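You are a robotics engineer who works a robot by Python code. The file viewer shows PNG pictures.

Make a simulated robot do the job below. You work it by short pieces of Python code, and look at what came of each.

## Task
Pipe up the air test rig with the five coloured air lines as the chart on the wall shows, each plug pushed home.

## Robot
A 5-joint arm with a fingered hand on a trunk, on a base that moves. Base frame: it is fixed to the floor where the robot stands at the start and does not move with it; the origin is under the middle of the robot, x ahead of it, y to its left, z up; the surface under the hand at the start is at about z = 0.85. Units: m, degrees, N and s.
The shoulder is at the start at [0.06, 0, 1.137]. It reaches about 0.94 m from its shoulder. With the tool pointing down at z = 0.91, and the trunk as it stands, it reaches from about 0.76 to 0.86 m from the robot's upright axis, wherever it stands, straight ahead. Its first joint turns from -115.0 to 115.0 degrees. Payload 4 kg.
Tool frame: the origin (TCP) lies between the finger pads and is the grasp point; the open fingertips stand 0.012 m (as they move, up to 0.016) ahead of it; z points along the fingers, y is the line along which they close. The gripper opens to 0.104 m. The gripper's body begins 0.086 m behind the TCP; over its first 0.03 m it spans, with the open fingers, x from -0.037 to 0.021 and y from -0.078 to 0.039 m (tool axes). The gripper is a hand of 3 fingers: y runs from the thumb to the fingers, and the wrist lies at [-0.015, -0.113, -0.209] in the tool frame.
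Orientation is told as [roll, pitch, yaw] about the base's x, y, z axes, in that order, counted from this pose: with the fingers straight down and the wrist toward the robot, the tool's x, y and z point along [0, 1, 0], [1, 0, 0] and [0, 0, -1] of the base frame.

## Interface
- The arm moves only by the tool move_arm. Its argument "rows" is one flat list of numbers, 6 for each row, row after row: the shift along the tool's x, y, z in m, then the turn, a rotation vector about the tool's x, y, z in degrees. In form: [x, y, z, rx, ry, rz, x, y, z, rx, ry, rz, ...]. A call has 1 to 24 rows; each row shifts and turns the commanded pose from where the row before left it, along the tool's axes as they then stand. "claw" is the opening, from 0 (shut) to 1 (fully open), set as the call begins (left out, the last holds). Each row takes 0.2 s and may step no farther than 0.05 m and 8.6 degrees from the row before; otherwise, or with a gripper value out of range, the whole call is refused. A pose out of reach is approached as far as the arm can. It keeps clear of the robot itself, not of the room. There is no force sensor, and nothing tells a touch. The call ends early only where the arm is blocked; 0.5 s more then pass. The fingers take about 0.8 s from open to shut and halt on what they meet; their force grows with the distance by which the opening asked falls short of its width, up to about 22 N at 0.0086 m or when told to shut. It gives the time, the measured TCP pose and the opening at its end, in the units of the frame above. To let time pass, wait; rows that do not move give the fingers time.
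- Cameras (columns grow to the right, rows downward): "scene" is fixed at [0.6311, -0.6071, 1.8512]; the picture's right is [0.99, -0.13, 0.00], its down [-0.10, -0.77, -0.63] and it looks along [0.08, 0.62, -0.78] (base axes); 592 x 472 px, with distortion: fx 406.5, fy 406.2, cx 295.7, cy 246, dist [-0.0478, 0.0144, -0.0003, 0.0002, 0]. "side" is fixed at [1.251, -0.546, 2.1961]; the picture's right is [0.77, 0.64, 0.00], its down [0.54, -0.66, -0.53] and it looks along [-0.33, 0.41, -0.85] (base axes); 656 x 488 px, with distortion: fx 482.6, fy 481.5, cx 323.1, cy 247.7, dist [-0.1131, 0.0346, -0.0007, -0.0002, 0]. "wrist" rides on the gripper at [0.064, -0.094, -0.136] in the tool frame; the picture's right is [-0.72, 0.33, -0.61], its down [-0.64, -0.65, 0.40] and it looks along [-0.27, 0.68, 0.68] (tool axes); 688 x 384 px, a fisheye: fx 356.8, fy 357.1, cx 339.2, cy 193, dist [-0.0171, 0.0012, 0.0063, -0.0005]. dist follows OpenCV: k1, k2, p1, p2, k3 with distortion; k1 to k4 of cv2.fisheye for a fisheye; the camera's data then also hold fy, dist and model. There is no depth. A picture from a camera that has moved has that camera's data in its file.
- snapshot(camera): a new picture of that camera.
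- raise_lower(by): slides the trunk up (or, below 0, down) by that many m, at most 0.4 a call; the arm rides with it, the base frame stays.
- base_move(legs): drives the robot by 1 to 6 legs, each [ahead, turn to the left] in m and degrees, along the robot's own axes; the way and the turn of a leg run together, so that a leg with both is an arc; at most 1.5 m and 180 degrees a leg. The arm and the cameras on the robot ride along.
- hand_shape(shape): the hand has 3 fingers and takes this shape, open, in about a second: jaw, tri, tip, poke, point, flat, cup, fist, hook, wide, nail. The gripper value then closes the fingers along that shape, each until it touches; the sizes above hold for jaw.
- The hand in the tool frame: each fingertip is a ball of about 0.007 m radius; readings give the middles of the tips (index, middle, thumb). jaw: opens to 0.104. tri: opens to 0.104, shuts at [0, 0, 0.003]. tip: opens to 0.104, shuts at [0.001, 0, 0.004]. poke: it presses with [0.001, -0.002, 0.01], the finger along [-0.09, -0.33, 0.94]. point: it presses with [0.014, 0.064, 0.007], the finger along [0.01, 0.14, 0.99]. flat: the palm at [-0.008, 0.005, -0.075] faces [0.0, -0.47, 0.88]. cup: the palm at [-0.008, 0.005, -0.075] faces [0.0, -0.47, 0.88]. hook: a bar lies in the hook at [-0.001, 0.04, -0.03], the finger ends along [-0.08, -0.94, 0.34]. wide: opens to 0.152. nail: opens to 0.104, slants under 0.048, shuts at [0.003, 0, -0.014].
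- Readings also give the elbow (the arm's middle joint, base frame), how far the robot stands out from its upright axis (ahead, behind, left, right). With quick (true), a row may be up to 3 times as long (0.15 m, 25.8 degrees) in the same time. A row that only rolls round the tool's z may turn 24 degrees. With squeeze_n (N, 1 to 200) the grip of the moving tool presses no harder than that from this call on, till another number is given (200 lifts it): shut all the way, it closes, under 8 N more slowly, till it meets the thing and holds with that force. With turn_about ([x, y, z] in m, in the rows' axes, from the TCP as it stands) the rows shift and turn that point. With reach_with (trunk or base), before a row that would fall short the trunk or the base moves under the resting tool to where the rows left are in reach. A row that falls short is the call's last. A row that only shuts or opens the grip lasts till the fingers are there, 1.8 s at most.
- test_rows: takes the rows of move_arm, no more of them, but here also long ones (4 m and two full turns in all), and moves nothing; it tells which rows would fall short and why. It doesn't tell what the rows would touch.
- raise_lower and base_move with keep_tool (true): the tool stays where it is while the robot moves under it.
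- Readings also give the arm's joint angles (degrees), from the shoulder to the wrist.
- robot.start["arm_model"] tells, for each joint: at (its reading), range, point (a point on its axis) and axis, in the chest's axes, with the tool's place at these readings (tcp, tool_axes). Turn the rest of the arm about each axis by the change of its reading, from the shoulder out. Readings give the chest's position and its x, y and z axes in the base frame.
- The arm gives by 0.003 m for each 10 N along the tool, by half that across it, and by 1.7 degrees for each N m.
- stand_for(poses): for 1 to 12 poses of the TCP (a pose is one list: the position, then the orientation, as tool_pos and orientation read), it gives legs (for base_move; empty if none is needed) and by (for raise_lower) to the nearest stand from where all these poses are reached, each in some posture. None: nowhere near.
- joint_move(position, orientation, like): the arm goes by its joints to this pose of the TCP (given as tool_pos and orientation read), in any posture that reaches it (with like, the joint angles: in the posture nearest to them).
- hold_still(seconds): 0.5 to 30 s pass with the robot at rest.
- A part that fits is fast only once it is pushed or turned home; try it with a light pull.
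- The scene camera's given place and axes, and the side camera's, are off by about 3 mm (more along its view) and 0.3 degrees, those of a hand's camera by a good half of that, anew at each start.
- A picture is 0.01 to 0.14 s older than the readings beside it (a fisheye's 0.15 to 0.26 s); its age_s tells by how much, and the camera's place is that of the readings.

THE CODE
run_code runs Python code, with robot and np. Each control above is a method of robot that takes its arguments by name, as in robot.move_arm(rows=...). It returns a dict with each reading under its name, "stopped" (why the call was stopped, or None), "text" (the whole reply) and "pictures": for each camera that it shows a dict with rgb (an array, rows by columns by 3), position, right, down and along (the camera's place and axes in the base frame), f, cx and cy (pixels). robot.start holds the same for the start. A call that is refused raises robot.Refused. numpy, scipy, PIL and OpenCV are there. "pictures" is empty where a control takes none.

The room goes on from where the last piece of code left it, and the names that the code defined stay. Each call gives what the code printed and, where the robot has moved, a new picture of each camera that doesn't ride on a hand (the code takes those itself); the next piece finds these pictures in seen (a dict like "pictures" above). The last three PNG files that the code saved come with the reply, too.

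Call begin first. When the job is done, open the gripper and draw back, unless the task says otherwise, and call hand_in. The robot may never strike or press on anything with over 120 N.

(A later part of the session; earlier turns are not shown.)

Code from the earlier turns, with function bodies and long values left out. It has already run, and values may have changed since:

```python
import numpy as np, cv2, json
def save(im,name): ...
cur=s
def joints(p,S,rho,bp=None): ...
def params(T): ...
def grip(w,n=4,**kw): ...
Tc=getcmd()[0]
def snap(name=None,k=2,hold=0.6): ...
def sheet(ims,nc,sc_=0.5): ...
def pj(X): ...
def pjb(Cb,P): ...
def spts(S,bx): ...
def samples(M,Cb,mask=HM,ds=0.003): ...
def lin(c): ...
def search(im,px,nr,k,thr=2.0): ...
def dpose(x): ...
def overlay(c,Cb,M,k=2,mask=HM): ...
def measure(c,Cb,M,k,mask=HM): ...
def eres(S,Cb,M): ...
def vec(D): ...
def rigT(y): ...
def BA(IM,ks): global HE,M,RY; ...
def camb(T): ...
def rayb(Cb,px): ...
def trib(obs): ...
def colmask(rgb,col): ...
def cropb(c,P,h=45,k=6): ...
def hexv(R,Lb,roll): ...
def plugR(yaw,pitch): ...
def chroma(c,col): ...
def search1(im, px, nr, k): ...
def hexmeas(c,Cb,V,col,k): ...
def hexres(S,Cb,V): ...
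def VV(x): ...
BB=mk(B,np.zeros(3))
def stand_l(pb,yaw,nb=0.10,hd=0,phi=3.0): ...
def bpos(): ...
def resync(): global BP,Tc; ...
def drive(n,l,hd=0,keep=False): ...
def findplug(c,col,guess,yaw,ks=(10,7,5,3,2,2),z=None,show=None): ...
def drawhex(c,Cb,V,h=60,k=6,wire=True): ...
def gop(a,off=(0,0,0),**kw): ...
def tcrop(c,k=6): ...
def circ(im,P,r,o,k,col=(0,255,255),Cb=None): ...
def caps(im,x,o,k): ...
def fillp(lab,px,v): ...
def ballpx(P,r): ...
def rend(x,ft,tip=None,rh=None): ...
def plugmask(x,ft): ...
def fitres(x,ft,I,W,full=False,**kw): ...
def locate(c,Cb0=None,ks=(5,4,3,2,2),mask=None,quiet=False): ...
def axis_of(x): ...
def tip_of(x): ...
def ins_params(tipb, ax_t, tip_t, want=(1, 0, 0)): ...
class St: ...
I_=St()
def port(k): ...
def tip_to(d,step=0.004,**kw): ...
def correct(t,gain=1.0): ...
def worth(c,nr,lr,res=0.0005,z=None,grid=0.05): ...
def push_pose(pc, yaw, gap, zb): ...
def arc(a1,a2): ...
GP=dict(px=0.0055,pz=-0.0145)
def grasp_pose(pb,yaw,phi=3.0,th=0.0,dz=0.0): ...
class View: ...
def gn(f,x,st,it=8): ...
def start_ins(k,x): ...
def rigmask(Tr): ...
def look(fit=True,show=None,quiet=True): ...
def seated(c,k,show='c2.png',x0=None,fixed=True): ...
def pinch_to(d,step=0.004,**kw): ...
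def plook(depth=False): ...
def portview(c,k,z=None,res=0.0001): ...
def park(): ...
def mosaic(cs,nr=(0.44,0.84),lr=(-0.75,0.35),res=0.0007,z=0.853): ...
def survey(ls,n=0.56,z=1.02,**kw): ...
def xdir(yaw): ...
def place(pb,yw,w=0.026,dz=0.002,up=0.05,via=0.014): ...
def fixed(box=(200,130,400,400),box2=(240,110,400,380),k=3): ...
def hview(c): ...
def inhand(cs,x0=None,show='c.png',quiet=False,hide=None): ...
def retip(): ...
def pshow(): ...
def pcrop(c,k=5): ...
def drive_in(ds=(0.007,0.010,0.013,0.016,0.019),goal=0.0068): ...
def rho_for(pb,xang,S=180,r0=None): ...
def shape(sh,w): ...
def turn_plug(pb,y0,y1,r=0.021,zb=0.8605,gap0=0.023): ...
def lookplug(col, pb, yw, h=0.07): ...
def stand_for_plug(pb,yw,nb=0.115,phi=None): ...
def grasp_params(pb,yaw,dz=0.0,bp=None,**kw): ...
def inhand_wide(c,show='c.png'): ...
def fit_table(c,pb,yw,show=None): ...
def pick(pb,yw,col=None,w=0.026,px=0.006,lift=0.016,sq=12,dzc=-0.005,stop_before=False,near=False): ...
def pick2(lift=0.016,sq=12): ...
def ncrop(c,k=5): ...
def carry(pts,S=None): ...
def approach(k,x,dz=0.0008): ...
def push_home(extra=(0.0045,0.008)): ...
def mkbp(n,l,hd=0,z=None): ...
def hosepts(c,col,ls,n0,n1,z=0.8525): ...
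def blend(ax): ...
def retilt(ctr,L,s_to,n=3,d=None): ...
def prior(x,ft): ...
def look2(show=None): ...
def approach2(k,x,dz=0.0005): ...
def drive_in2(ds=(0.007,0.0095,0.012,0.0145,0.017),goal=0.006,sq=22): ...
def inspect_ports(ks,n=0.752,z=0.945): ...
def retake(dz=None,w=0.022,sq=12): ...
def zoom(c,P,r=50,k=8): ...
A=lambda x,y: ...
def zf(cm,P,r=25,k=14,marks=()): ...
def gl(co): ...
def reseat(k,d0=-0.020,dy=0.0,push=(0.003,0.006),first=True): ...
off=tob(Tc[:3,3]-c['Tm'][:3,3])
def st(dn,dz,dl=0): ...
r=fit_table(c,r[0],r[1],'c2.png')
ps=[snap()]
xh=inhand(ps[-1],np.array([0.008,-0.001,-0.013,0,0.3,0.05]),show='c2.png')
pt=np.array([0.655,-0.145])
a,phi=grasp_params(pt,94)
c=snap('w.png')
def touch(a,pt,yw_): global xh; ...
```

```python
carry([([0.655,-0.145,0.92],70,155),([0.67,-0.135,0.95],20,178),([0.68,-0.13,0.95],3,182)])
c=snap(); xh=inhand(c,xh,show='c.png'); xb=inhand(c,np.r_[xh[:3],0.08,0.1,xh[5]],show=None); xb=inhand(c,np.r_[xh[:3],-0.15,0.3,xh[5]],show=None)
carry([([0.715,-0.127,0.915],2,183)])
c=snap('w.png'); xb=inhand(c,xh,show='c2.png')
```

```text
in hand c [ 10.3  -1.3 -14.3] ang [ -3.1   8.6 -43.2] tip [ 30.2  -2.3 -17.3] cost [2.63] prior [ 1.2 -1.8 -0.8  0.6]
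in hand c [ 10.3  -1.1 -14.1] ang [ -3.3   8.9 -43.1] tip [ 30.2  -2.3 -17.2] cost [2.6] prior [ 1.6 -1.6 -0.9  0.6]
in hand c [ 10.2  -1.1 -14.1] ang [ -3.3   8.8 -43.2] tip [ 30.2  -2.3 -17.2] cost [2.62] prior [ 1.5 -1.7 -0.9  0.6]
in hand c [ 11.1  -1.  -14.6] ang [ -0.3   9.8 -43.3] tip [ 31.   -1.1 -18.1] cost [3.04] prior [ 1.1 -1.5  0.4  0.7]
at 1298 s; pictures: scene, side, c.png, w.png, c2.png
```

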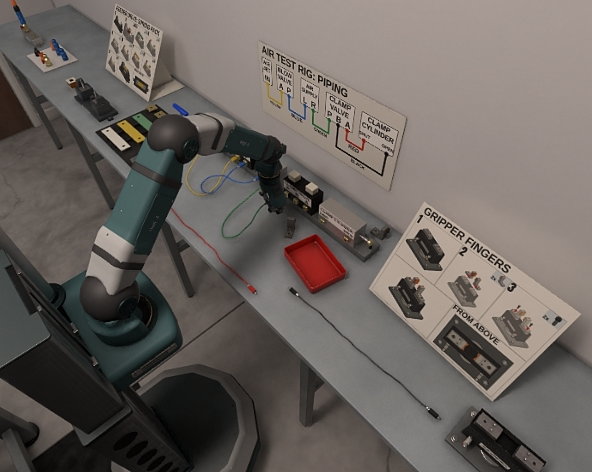

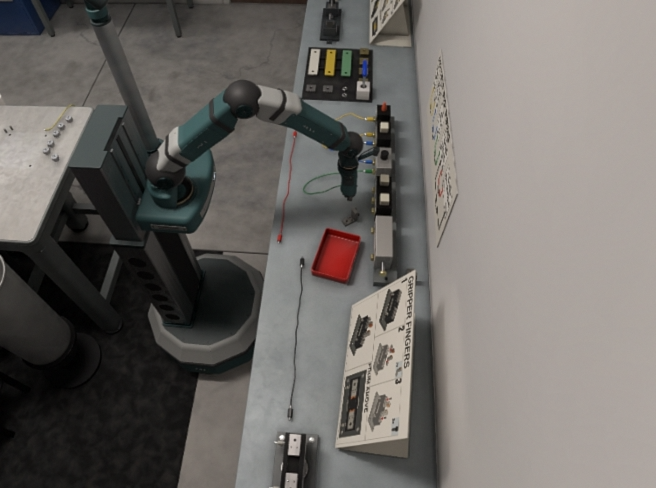

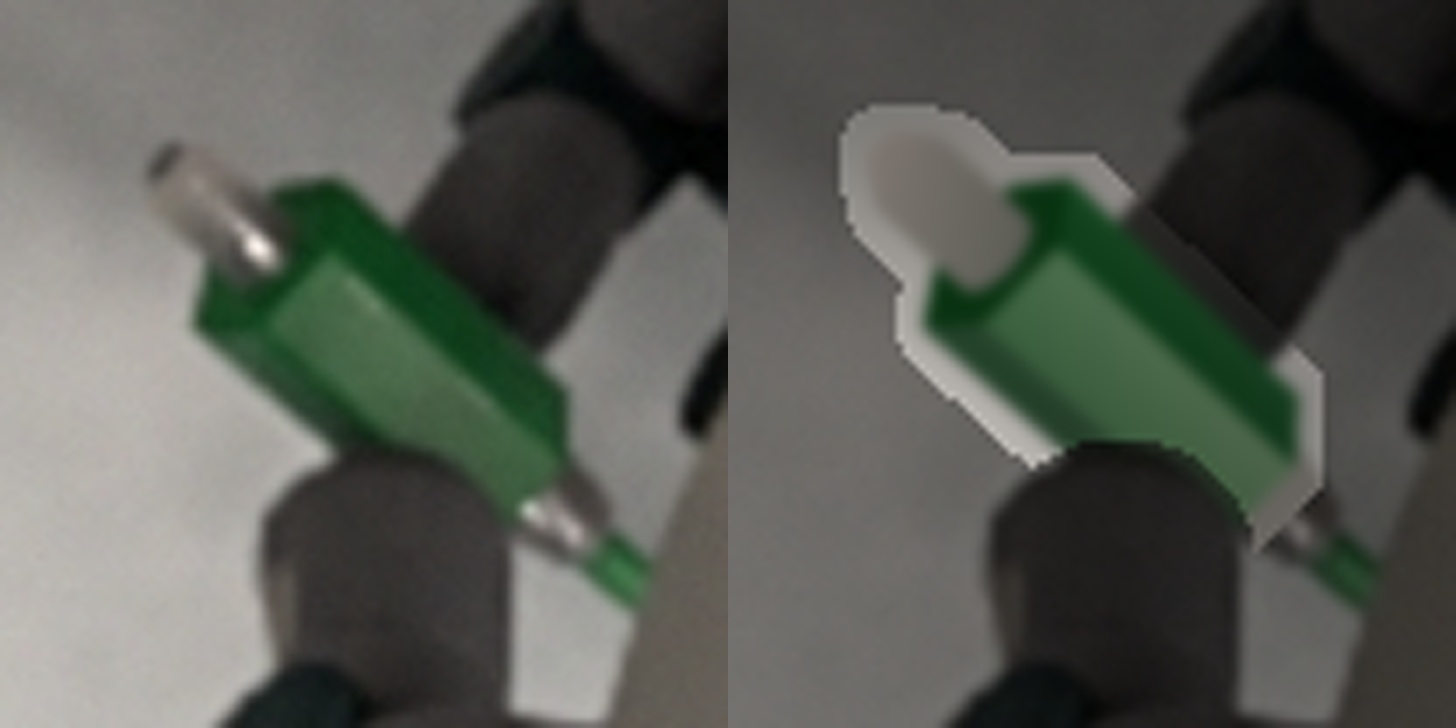

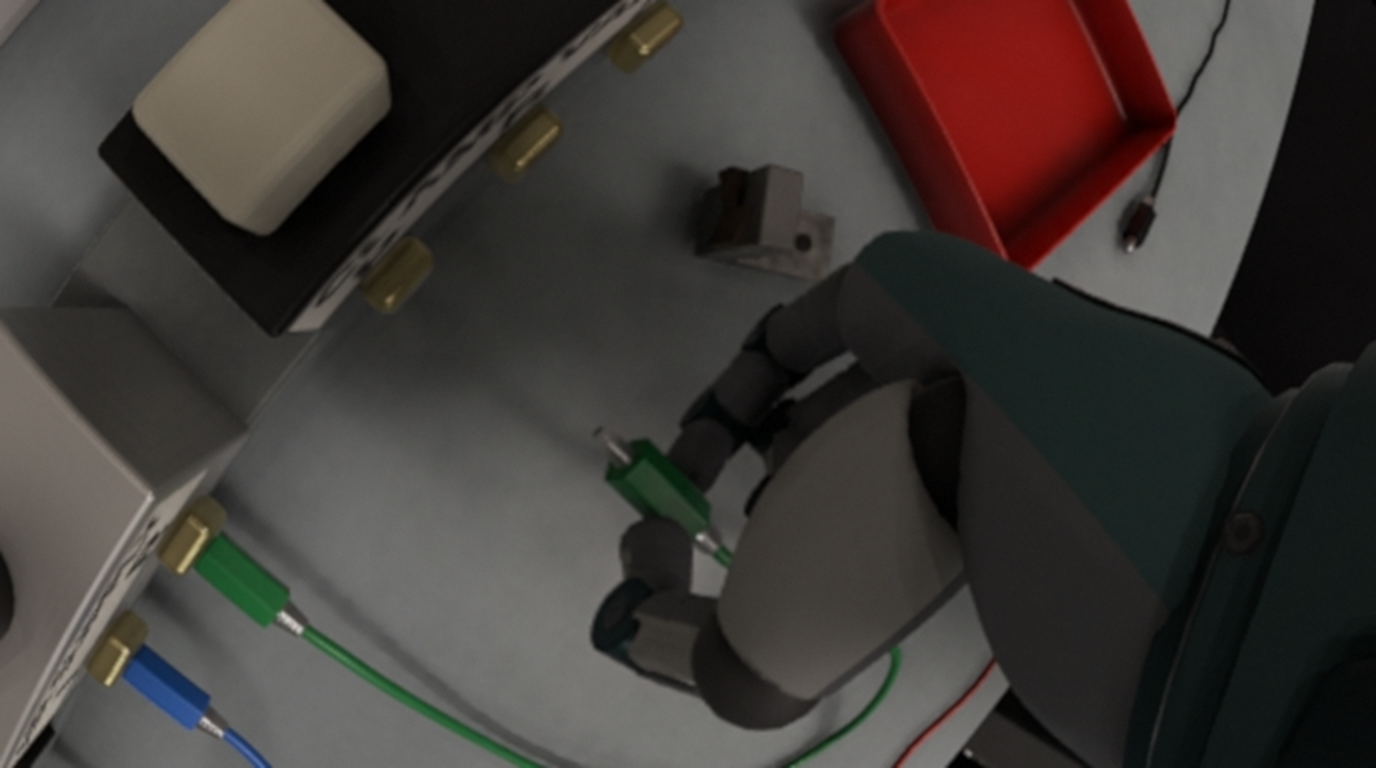

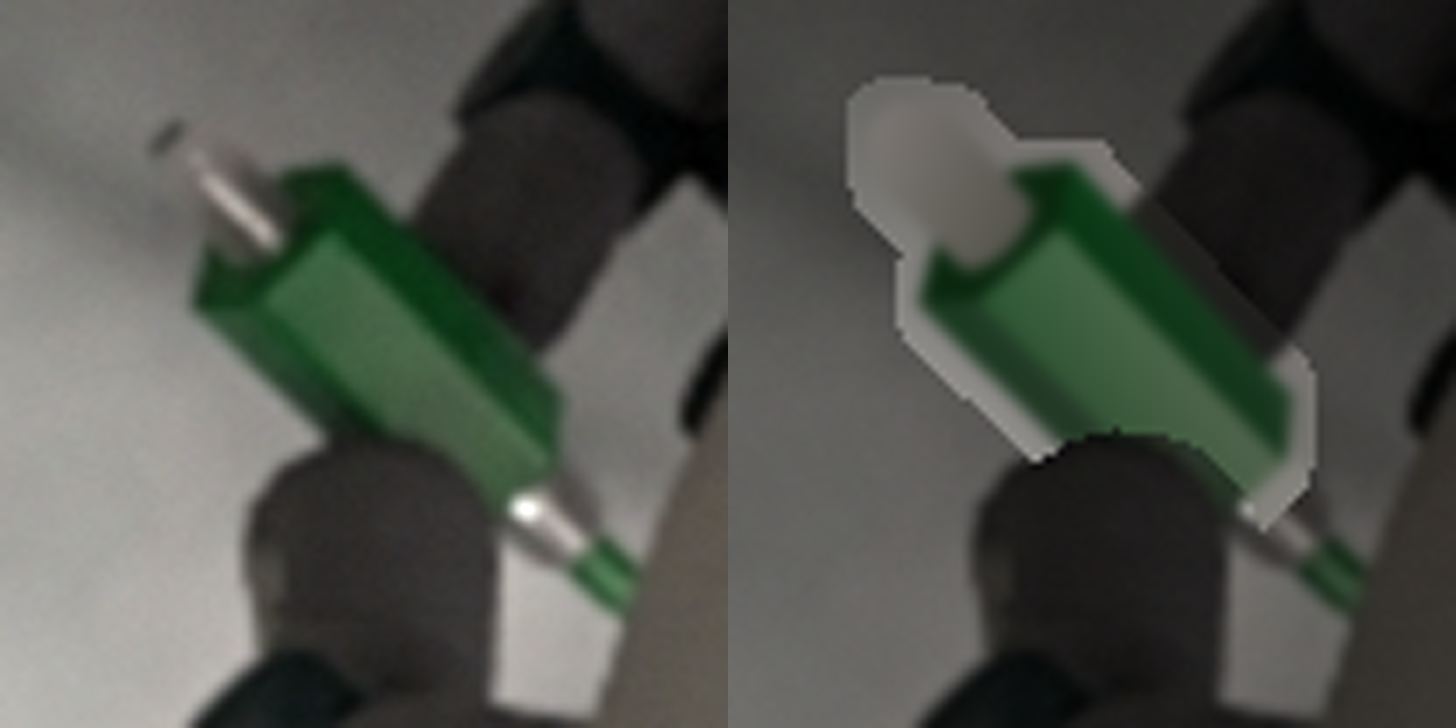

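```python
xh=(xh+xb)/2
ok=approach2('cP',xh,dz=0.001); print(ok)
if ok:
    tip_to(0.001,0.003); look2(); tip_to(0.004,0.002); look2('c2.png')
pshow(); save(I_.pics[-1]['rgb'],'w.png')
```

```text
end joints (array([-12.1388,  57.9328,  65.1141,  60.4941,  97.196 ]), np.float64(0.6249340769383452)) (np.float64(183.54105071795954), np.float64(97.19595042293174))
cmd -26.0 rigid [-26.4   0.3   2.9] tip [-26.   -0.5   2.9] ctr [-46.1   0.3   1.2] yaw,pitch [-2.   4.9] hand [ 11.1  -1.  -14.6] [-0.3 10.4] open 0.0086
cmd -15.0 rigid [-15.2   0.6   0.9] tip [-15.7   1.1   1.4] ctr [-35.8   0.7  -0.8] yaw,pitch [1.1 6.3] hand [ 10.2  -1.1 -14.4] [-3.9  9.8] open 0.0086
cmd -6.5 rigid [-7.1 -0.8  0.4] tip [-7.3 -0.6  0.7] ctr [-27.4  -1.   -1.5] yaw,pitch [1.1 6.4] hand [ 10.2  -1.1 -14.4] [-3.9  9.8] open 0.0086
True
cmd 1.0 rigid [-0.  -0.3  0.7] tip [-0.7 -0.5  1.1] ctr [-20.8  -0.8  -1.2] yaw,pitch [0.8 6.4] hand [  9.7  -0.9 -14.7] [-3.6  9.9] open 0.0085
cmd 4.0 rigid [ 3.  -0.2 -0.4] tip [ 1.2 -0.6 -2.3] ctr [-18.9  -0.7  -3.4] yaw,pitch [0.3 3.1] hand [  8.6  -0.3 -13.7] [-1.1  7.5] open 0.0081
at 1307 s; pictures: scene, side, c2.png, c.png, w.png
```

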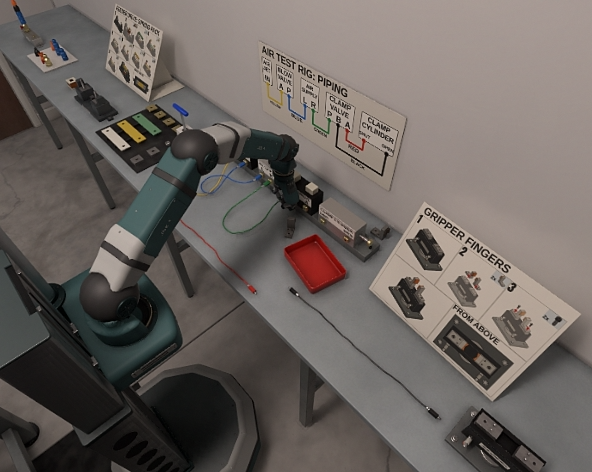

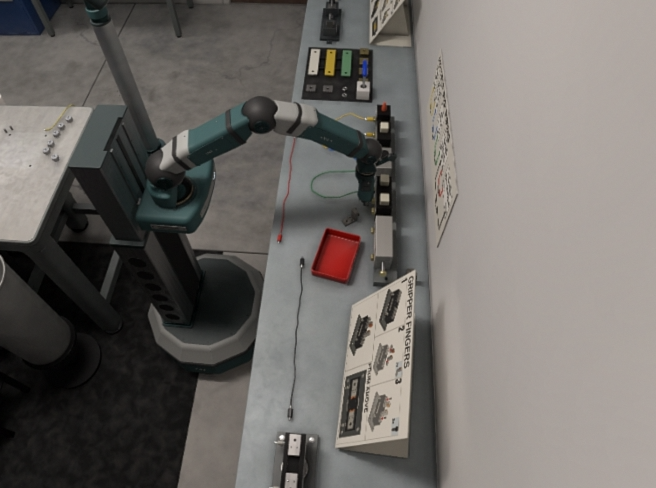

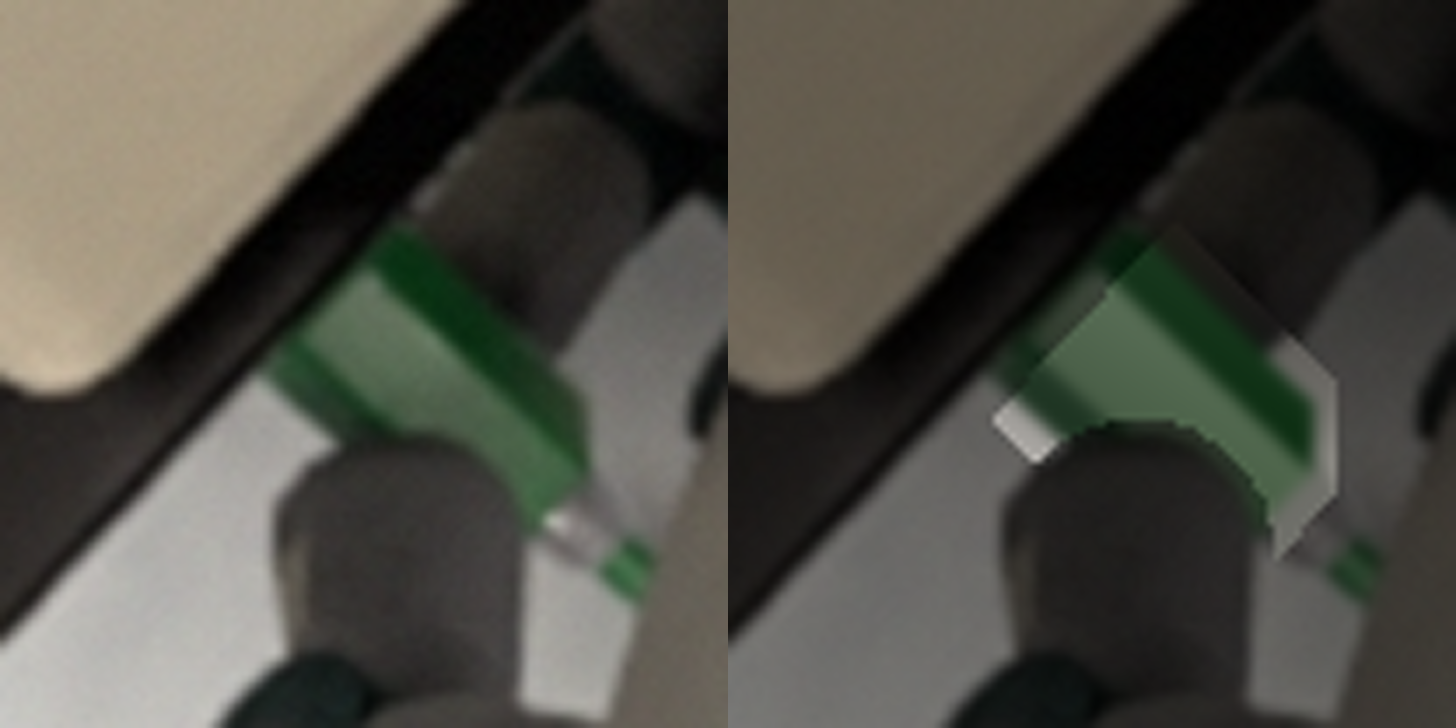

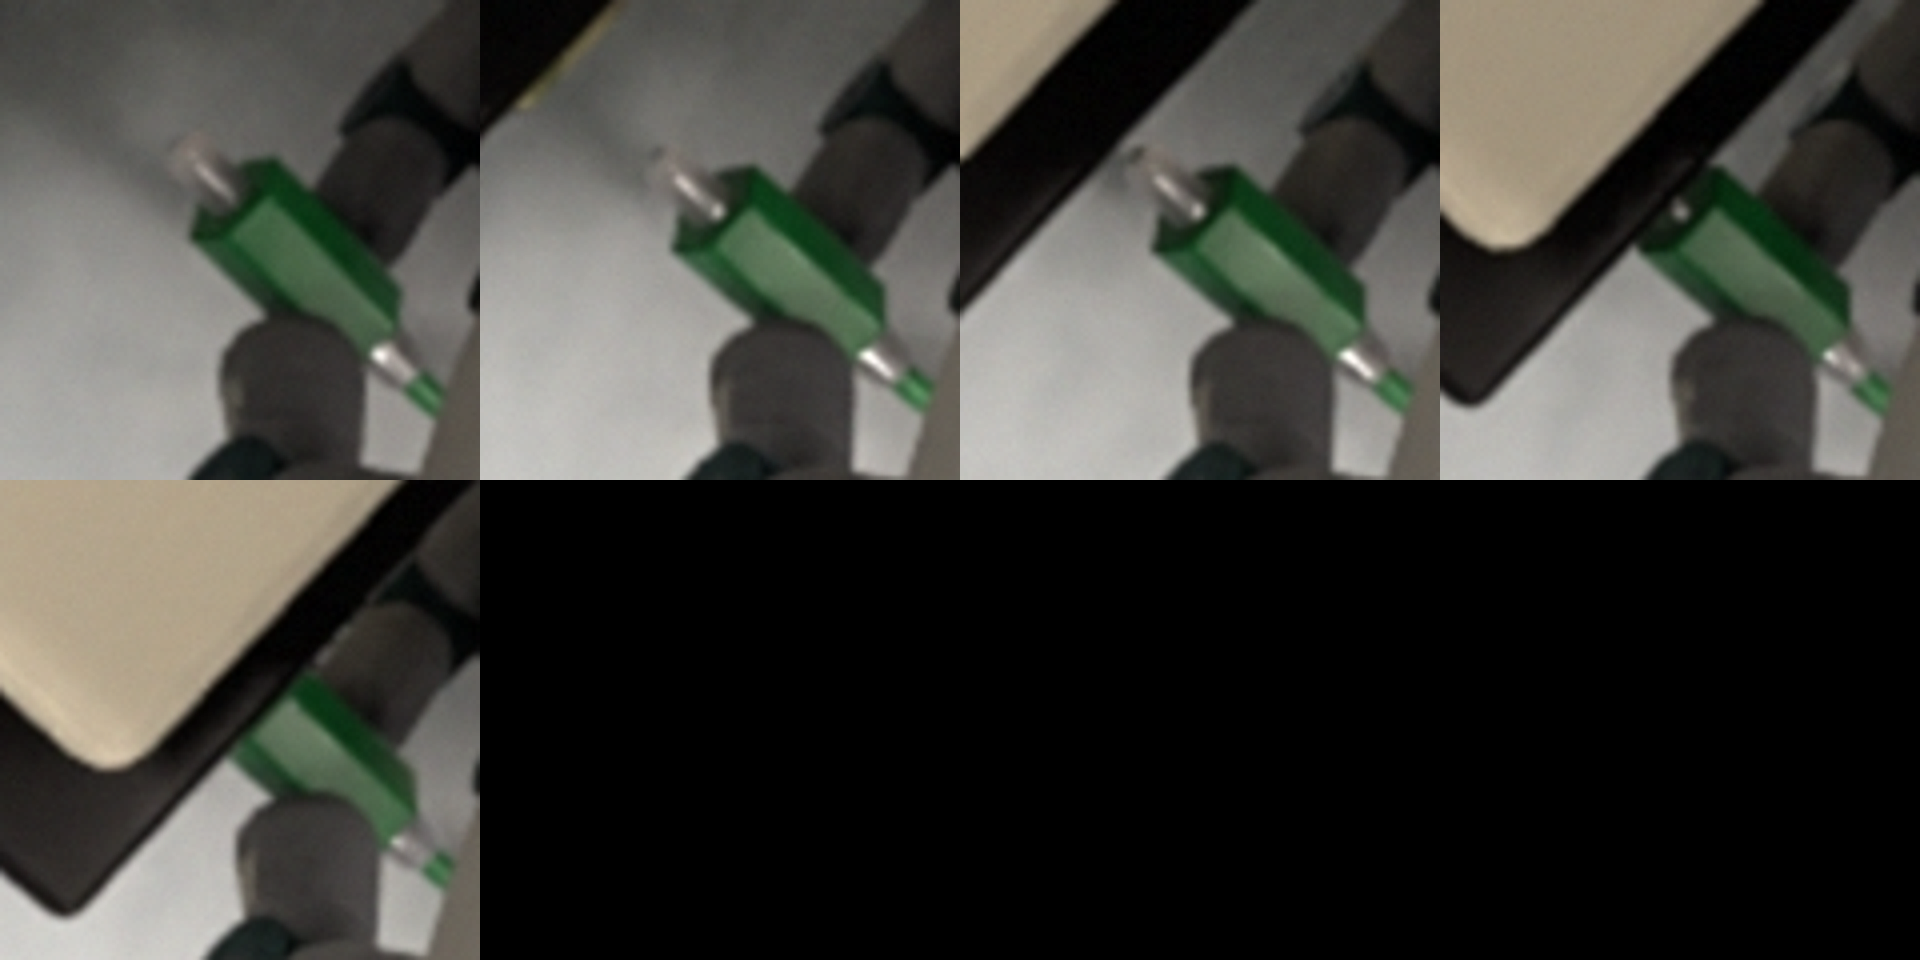

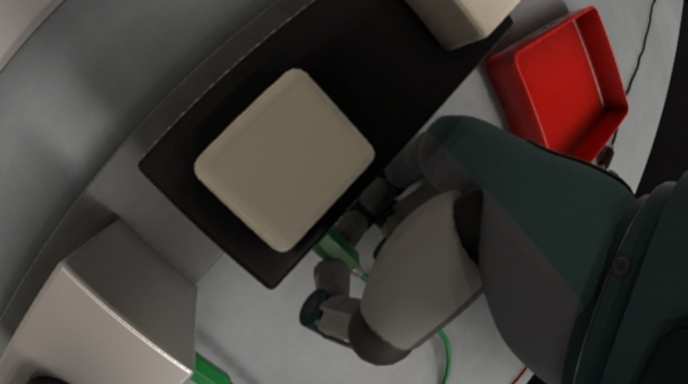

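```python
I_.off[2]+=0.0003
retilt(np.array([0.003,-0.0008,-0.0131]),0.0272,0.05,n=4,d=0.0045)
I_.x=np.r_[np.array([0.003,-0.0008,-0.0131])+I_.ax*0.006,0.0,-0.03,I_.x[5]]
look2('c2.png'); pshow(); print(params(Tc)[1:])
```

```text
cmd 4.5 rigid [ 2.6 -0.5 -0.3] tip [ 2.1 -0.3  2.3] ctr [-18.   -0.8   0.2] yaw,pitch [1.6 6. ] hand [  9.5   0.  -13.6] [-0.4  4.4] open 0.0072
(np.float64(177.0723848515755), np.float64(97.36163442568049))
at 1309 s; pictures: scene, side, c2.png, c.png
```

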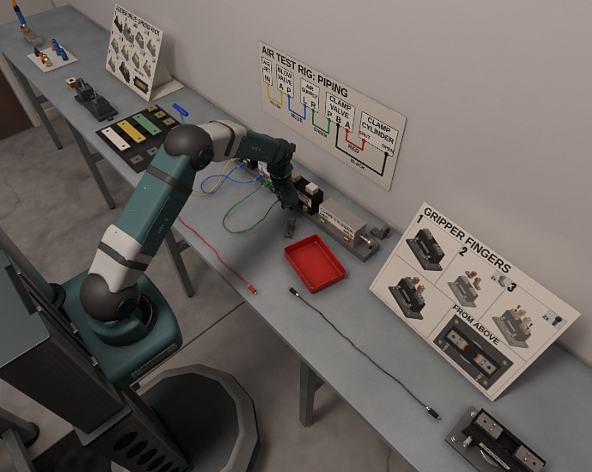

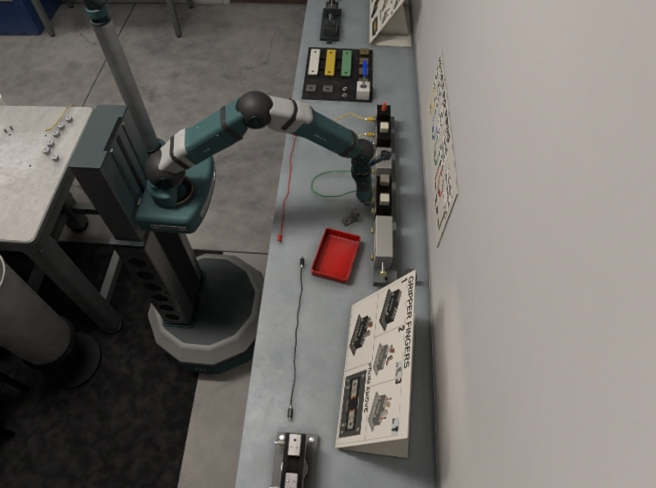

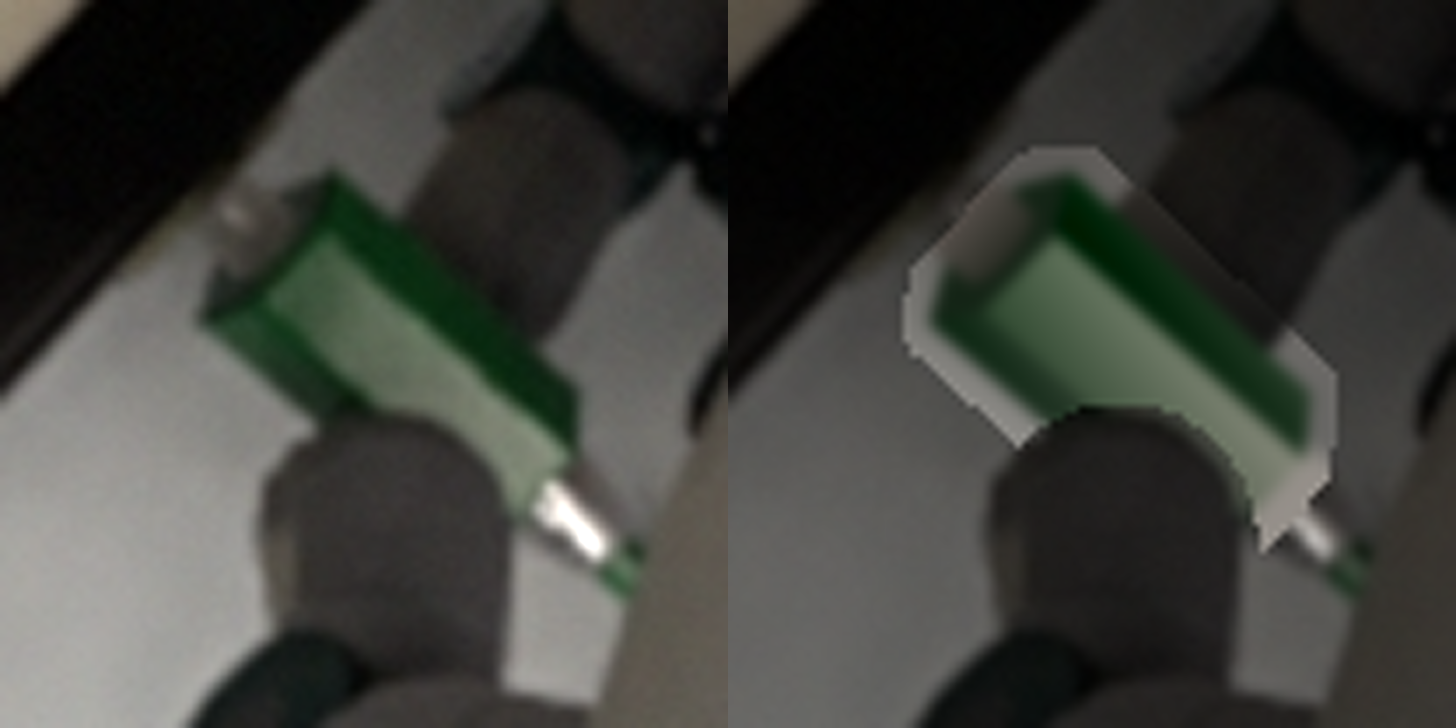

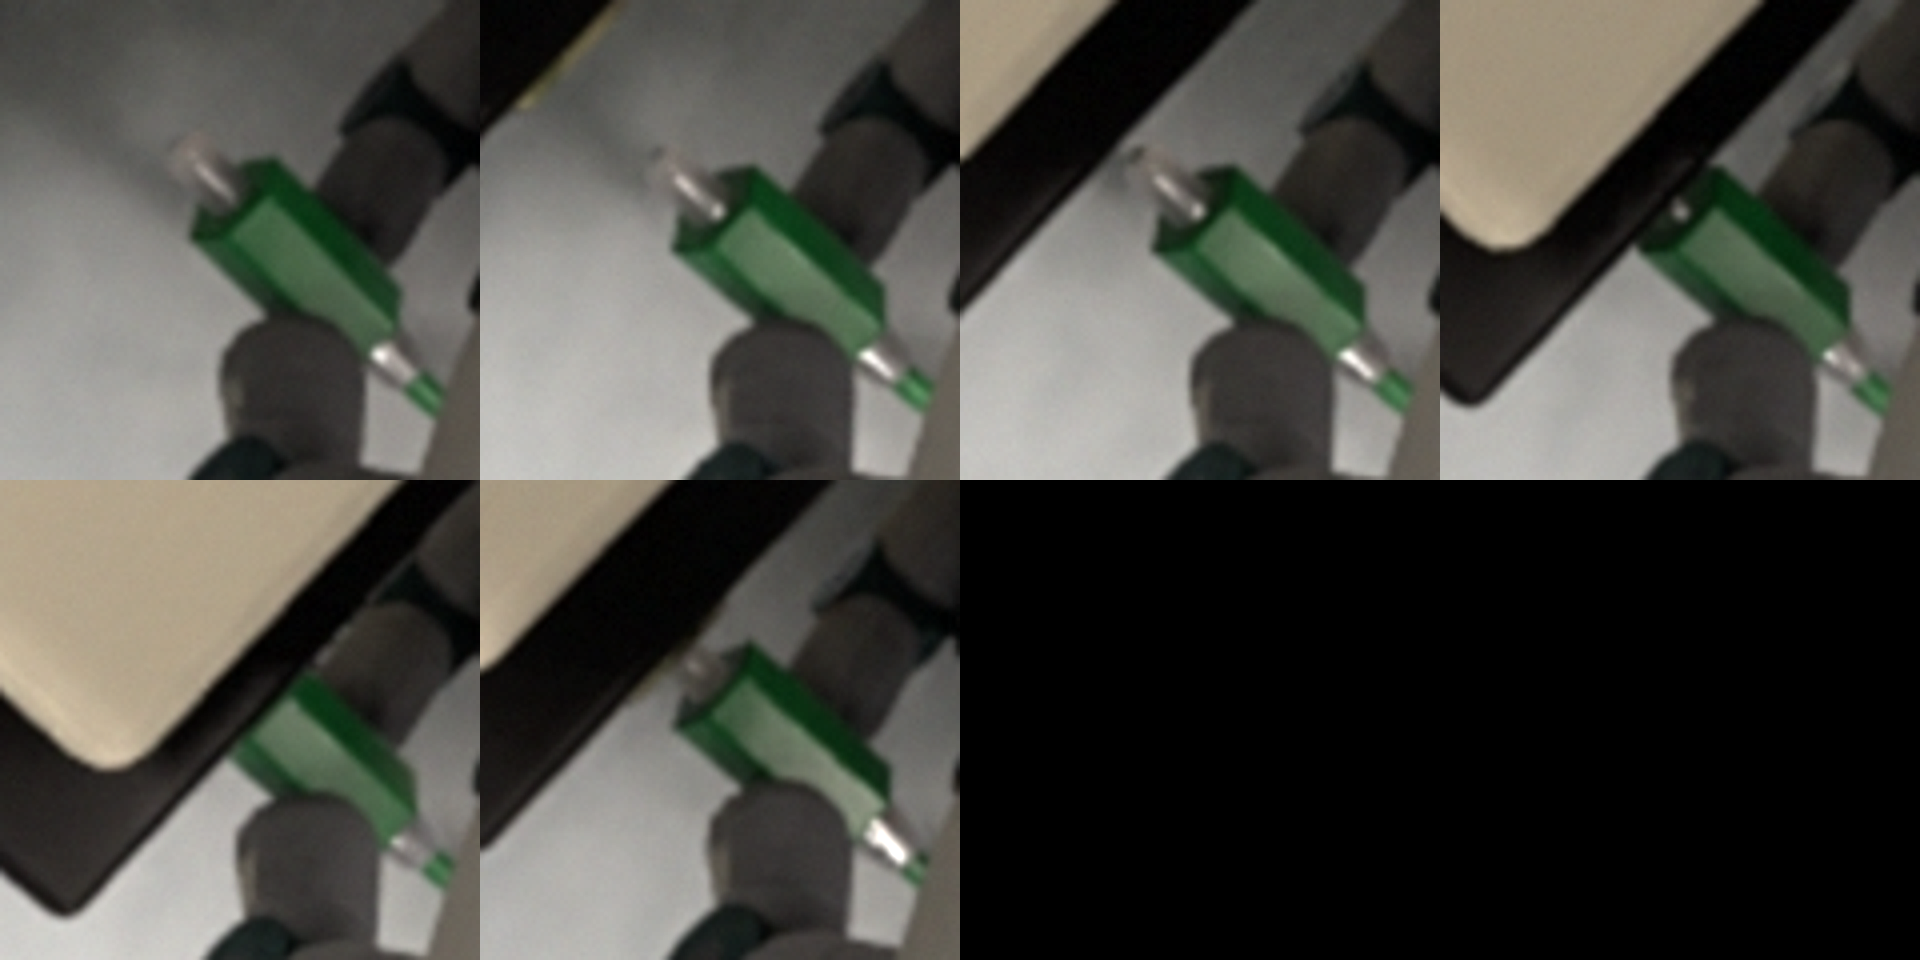

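```python
I_.off[2]+=0.0018; I_.off[1]+=0.0005; tip_to(0.0052,0.002); look2('c2.png')
```

```text
cmd 5.2 rigid [ 3.  -0.1  1. ] tip [ 2.3 -0.2  3.5] ctr [-17.9  -0.5   1.8] yaw,pitch [0.8 4.9] hand [  9.3  -0.2 -13.8] [0.8 4. ] open 0.0072
at 1310 s; pictures: scene, side, c2.png
```

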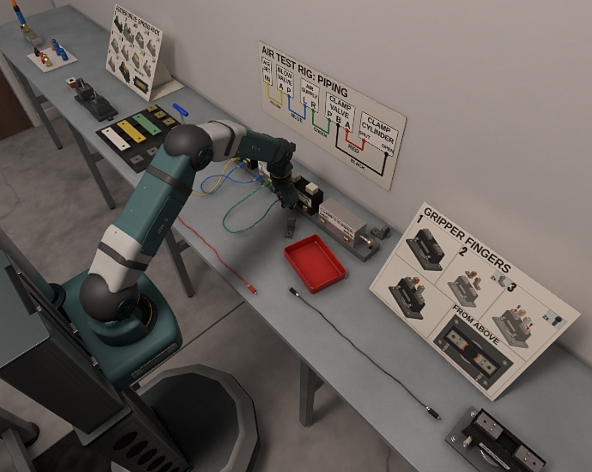

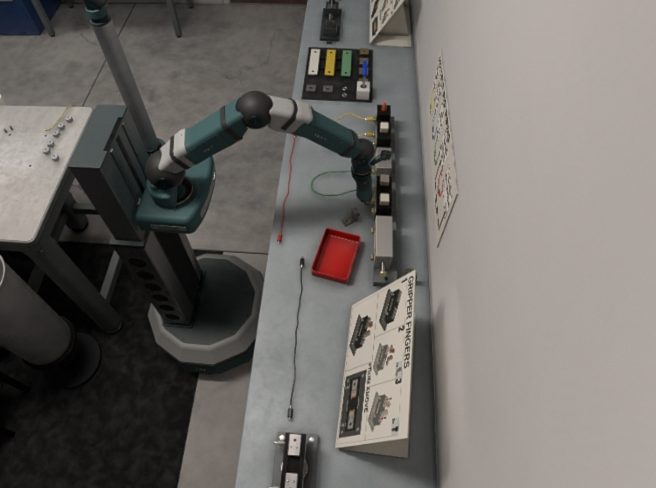

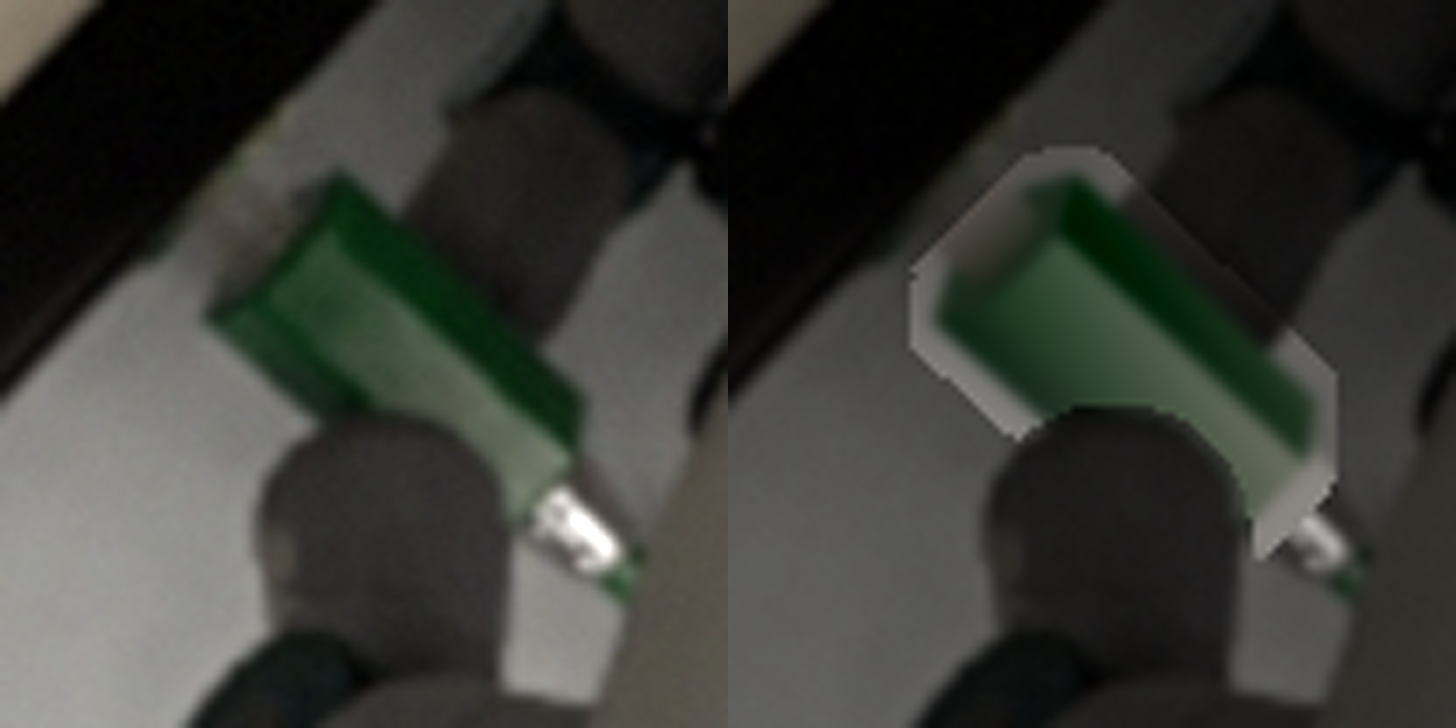

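```python
def drive_in3(ds=(0.007,0.0095,0.012,0.0145),goal=0.006,sq=22,zt=0.0008):
    for i,d in enumerate(ds):
        I_.off[1]+=np.clip(-I_.c[1]*0.7,-0.001,0.001); I_.off[2]+=np.clip((zt-I_.tr[2])*0.7,-0.001,0.001)
        tip_to(d,0.002,**(dict(claw=0.0,squeeze_n=sq) if i==0 else {})); look2()
        if I_.t[0]>goal or I_.x[0]<0.002 or np.degrees(np.arccos(I_.wax[0]))>9: break
    return I_.t
drive_in3((0.0075,0.010,0.0125,0.015)); pshow()
```

```text
cmd 7.5 rigid [ 4.3 -0.4  0. ] tip [ 2.6 -0.1  3.2] ctr [-17.4  -0.9   0.7] yaw,pitch [2.2 7.1] hand [  8.4  -0.1 -13.8] [-1.6  4.9] open 0.0068
cmd 10.0 rigid [ 5.1 -0.2  0.1] tip [ 3.1 -0.2  2.8] ctr [-17.   -0.8   0.5] yaw,pitch [1.7 6.6] hand [  8.    0.2 -13.7] [-1.   4.9] open 0.0068
cmd 12.5 rigid [9.1 0.8 0.8] tip [ 6.9 -0.1  4.7] ctr [-13.   -0.1   1.5] yaw,pitch [-0.1  9.2] hand [  8.    0.2 -14. ] [-1.2  7.9] open 0.0068
at 1314 s; pictures: scene, side, c.png
```

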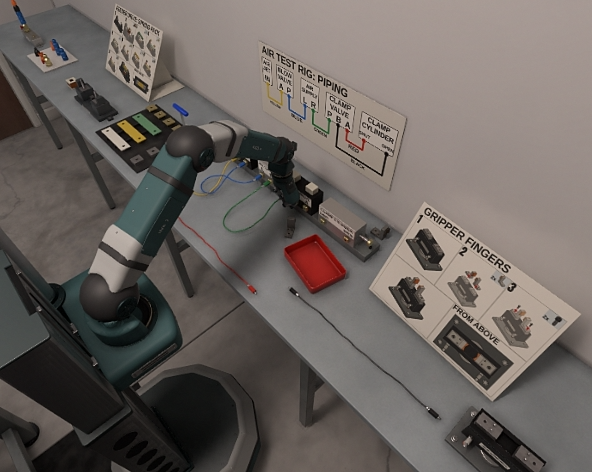

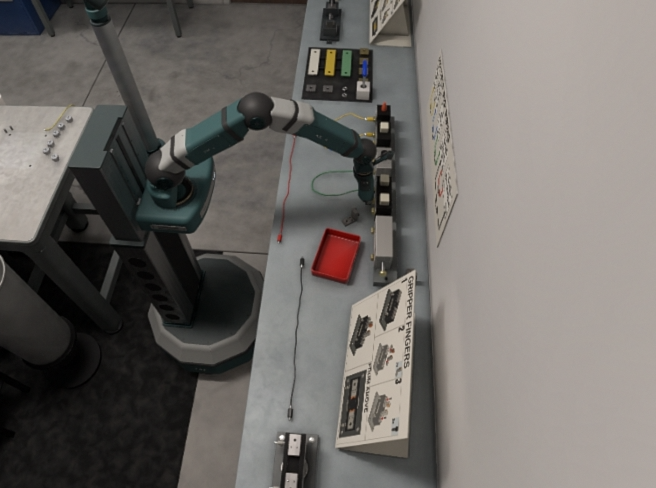

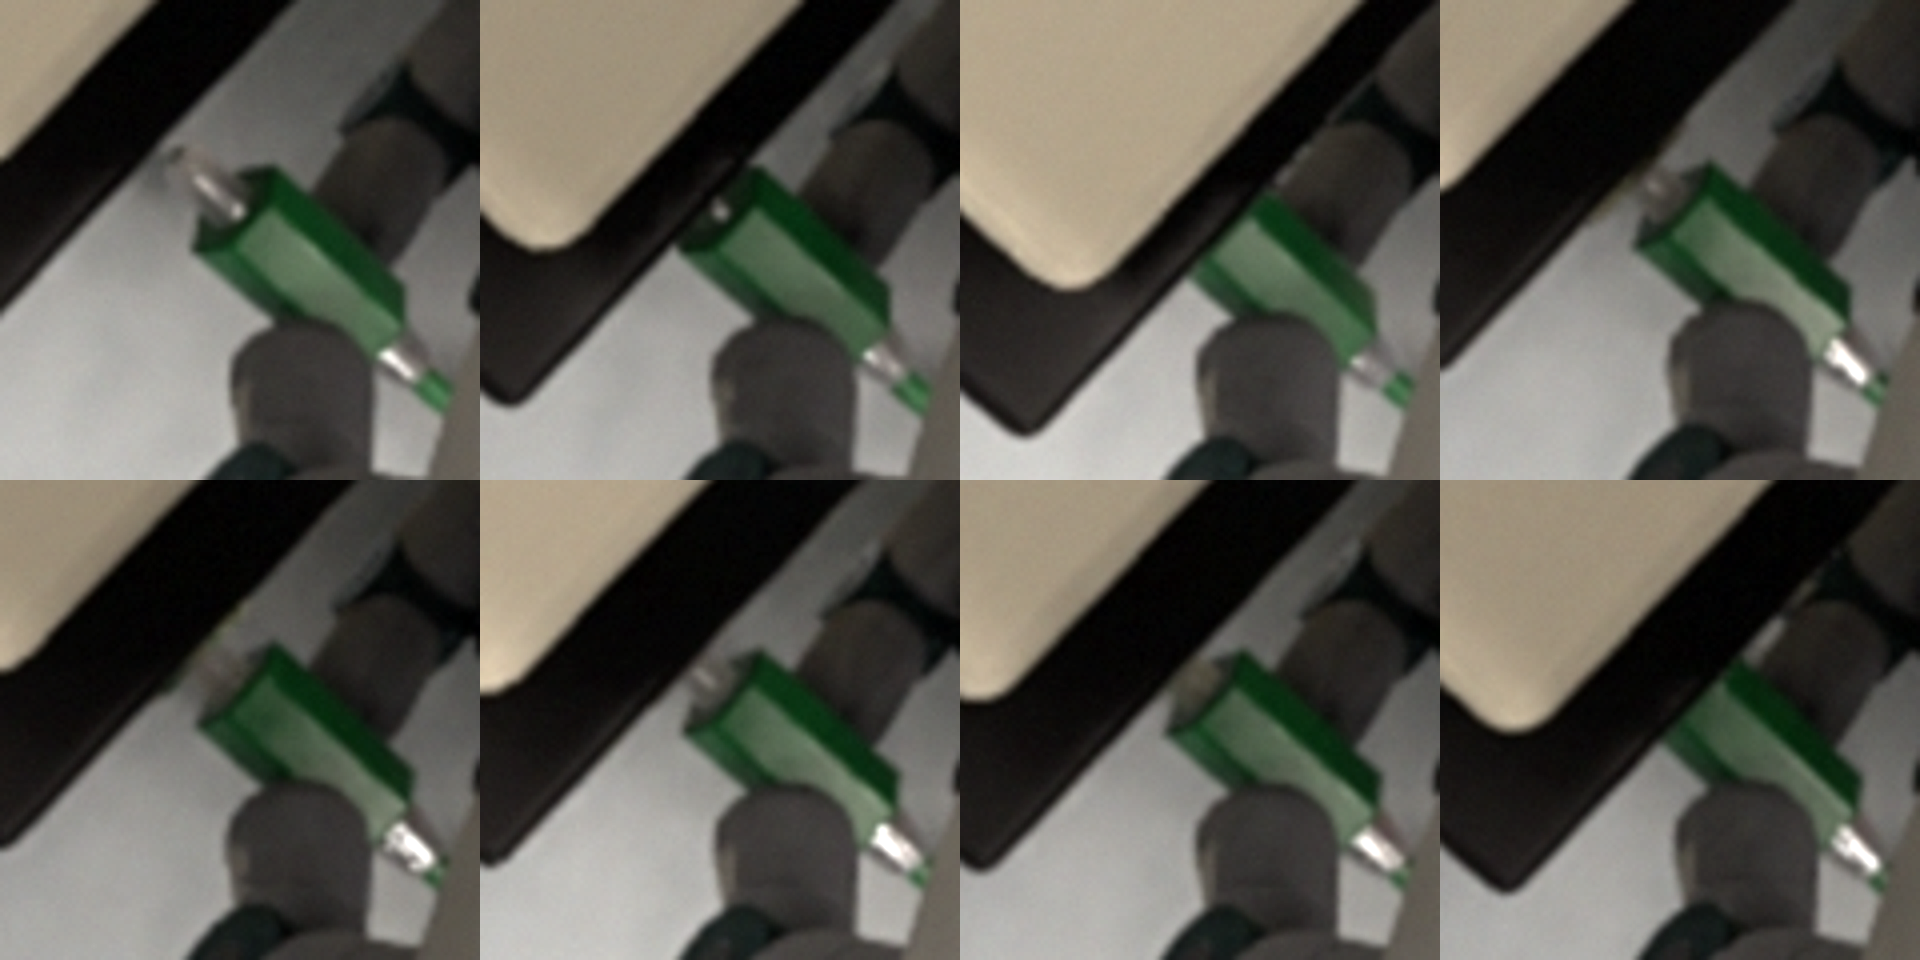

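```python
PP=np.array([0.005,-0.0013,-0.0132])
push_home()
```

```text
open 0.0209 [[0.0017, 0.0183, -0.0137], [-0.0097, -0.0037, -0.0481], [0.0028, -0.0181, -0.0151]]
cmd -36.8 pinch-port [-37.2   1.5   4.1] open 0.0214 ft [  1.7  18.3 -13.7   2.8 -18.1 -15.1]
cP depth [6.8 0.  0. ] [-2.8 -0.1 52.5] [np.float64(6.8), np.float64(6.8), np.float64(6.8), np.float64(6.7)]
cmd -31.8 pinch-port [-32.1   1.8   1. ] open 0.0214 ft [  1.7  18.3 -13.7   2.8 -18.1 -15.1]
open 0.0012 [[0.0033, 0.007, -0.0138], [-0.008, -0.0025, -0.0571], [0.0016, -0.01, -0.0158]]
cmd -27.3 pinch-port [-30.8   0.7   0.3] open 0.0011 ft [  3.3   7.  -13.8   1.8  -9.1 -16. ]
cP depth [7.  0.1 0. ] [ 1.2  0.1 -8. ] [np.float64(7.1), np.float64(7.2), np.float64(7.0), np.float64(7.0)]
cmd -23.8 pinch-port [-28.5   0.9  -0.6] open 0.0009 ft [  3.3   6.1 -13.4  -0.5  -8.8 -15.6]
cP depth [ 7.5 -0.  -0. ] [ 0.9  0.6 -8.7] [np.float64(7.5), np.float64(7.5), np.float64(7.5), np.float64(7.2)]
open 0.0229 [[0.0015, 0.0191, -0.0144], [-0.0095, -0.0044, -0.0466], [0.0021, -0.019, -0.0151]]
cP depth [ 7.7  0.1 -0. ] [ 0.7 -0.  -6.5] [np.float64(7.7), np.float64(7.7), np.float64(7.7), np.float64(7.8)]
cP depth [7.2 0.1 0. ] [ 0.6 -0.1 -5.9] [np.float64(7.2), np.float64(7.2), np.float64(7.2), np.float64(7.3)]
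at 1332 s; pictures: scene, side, c2.png, c.png
```

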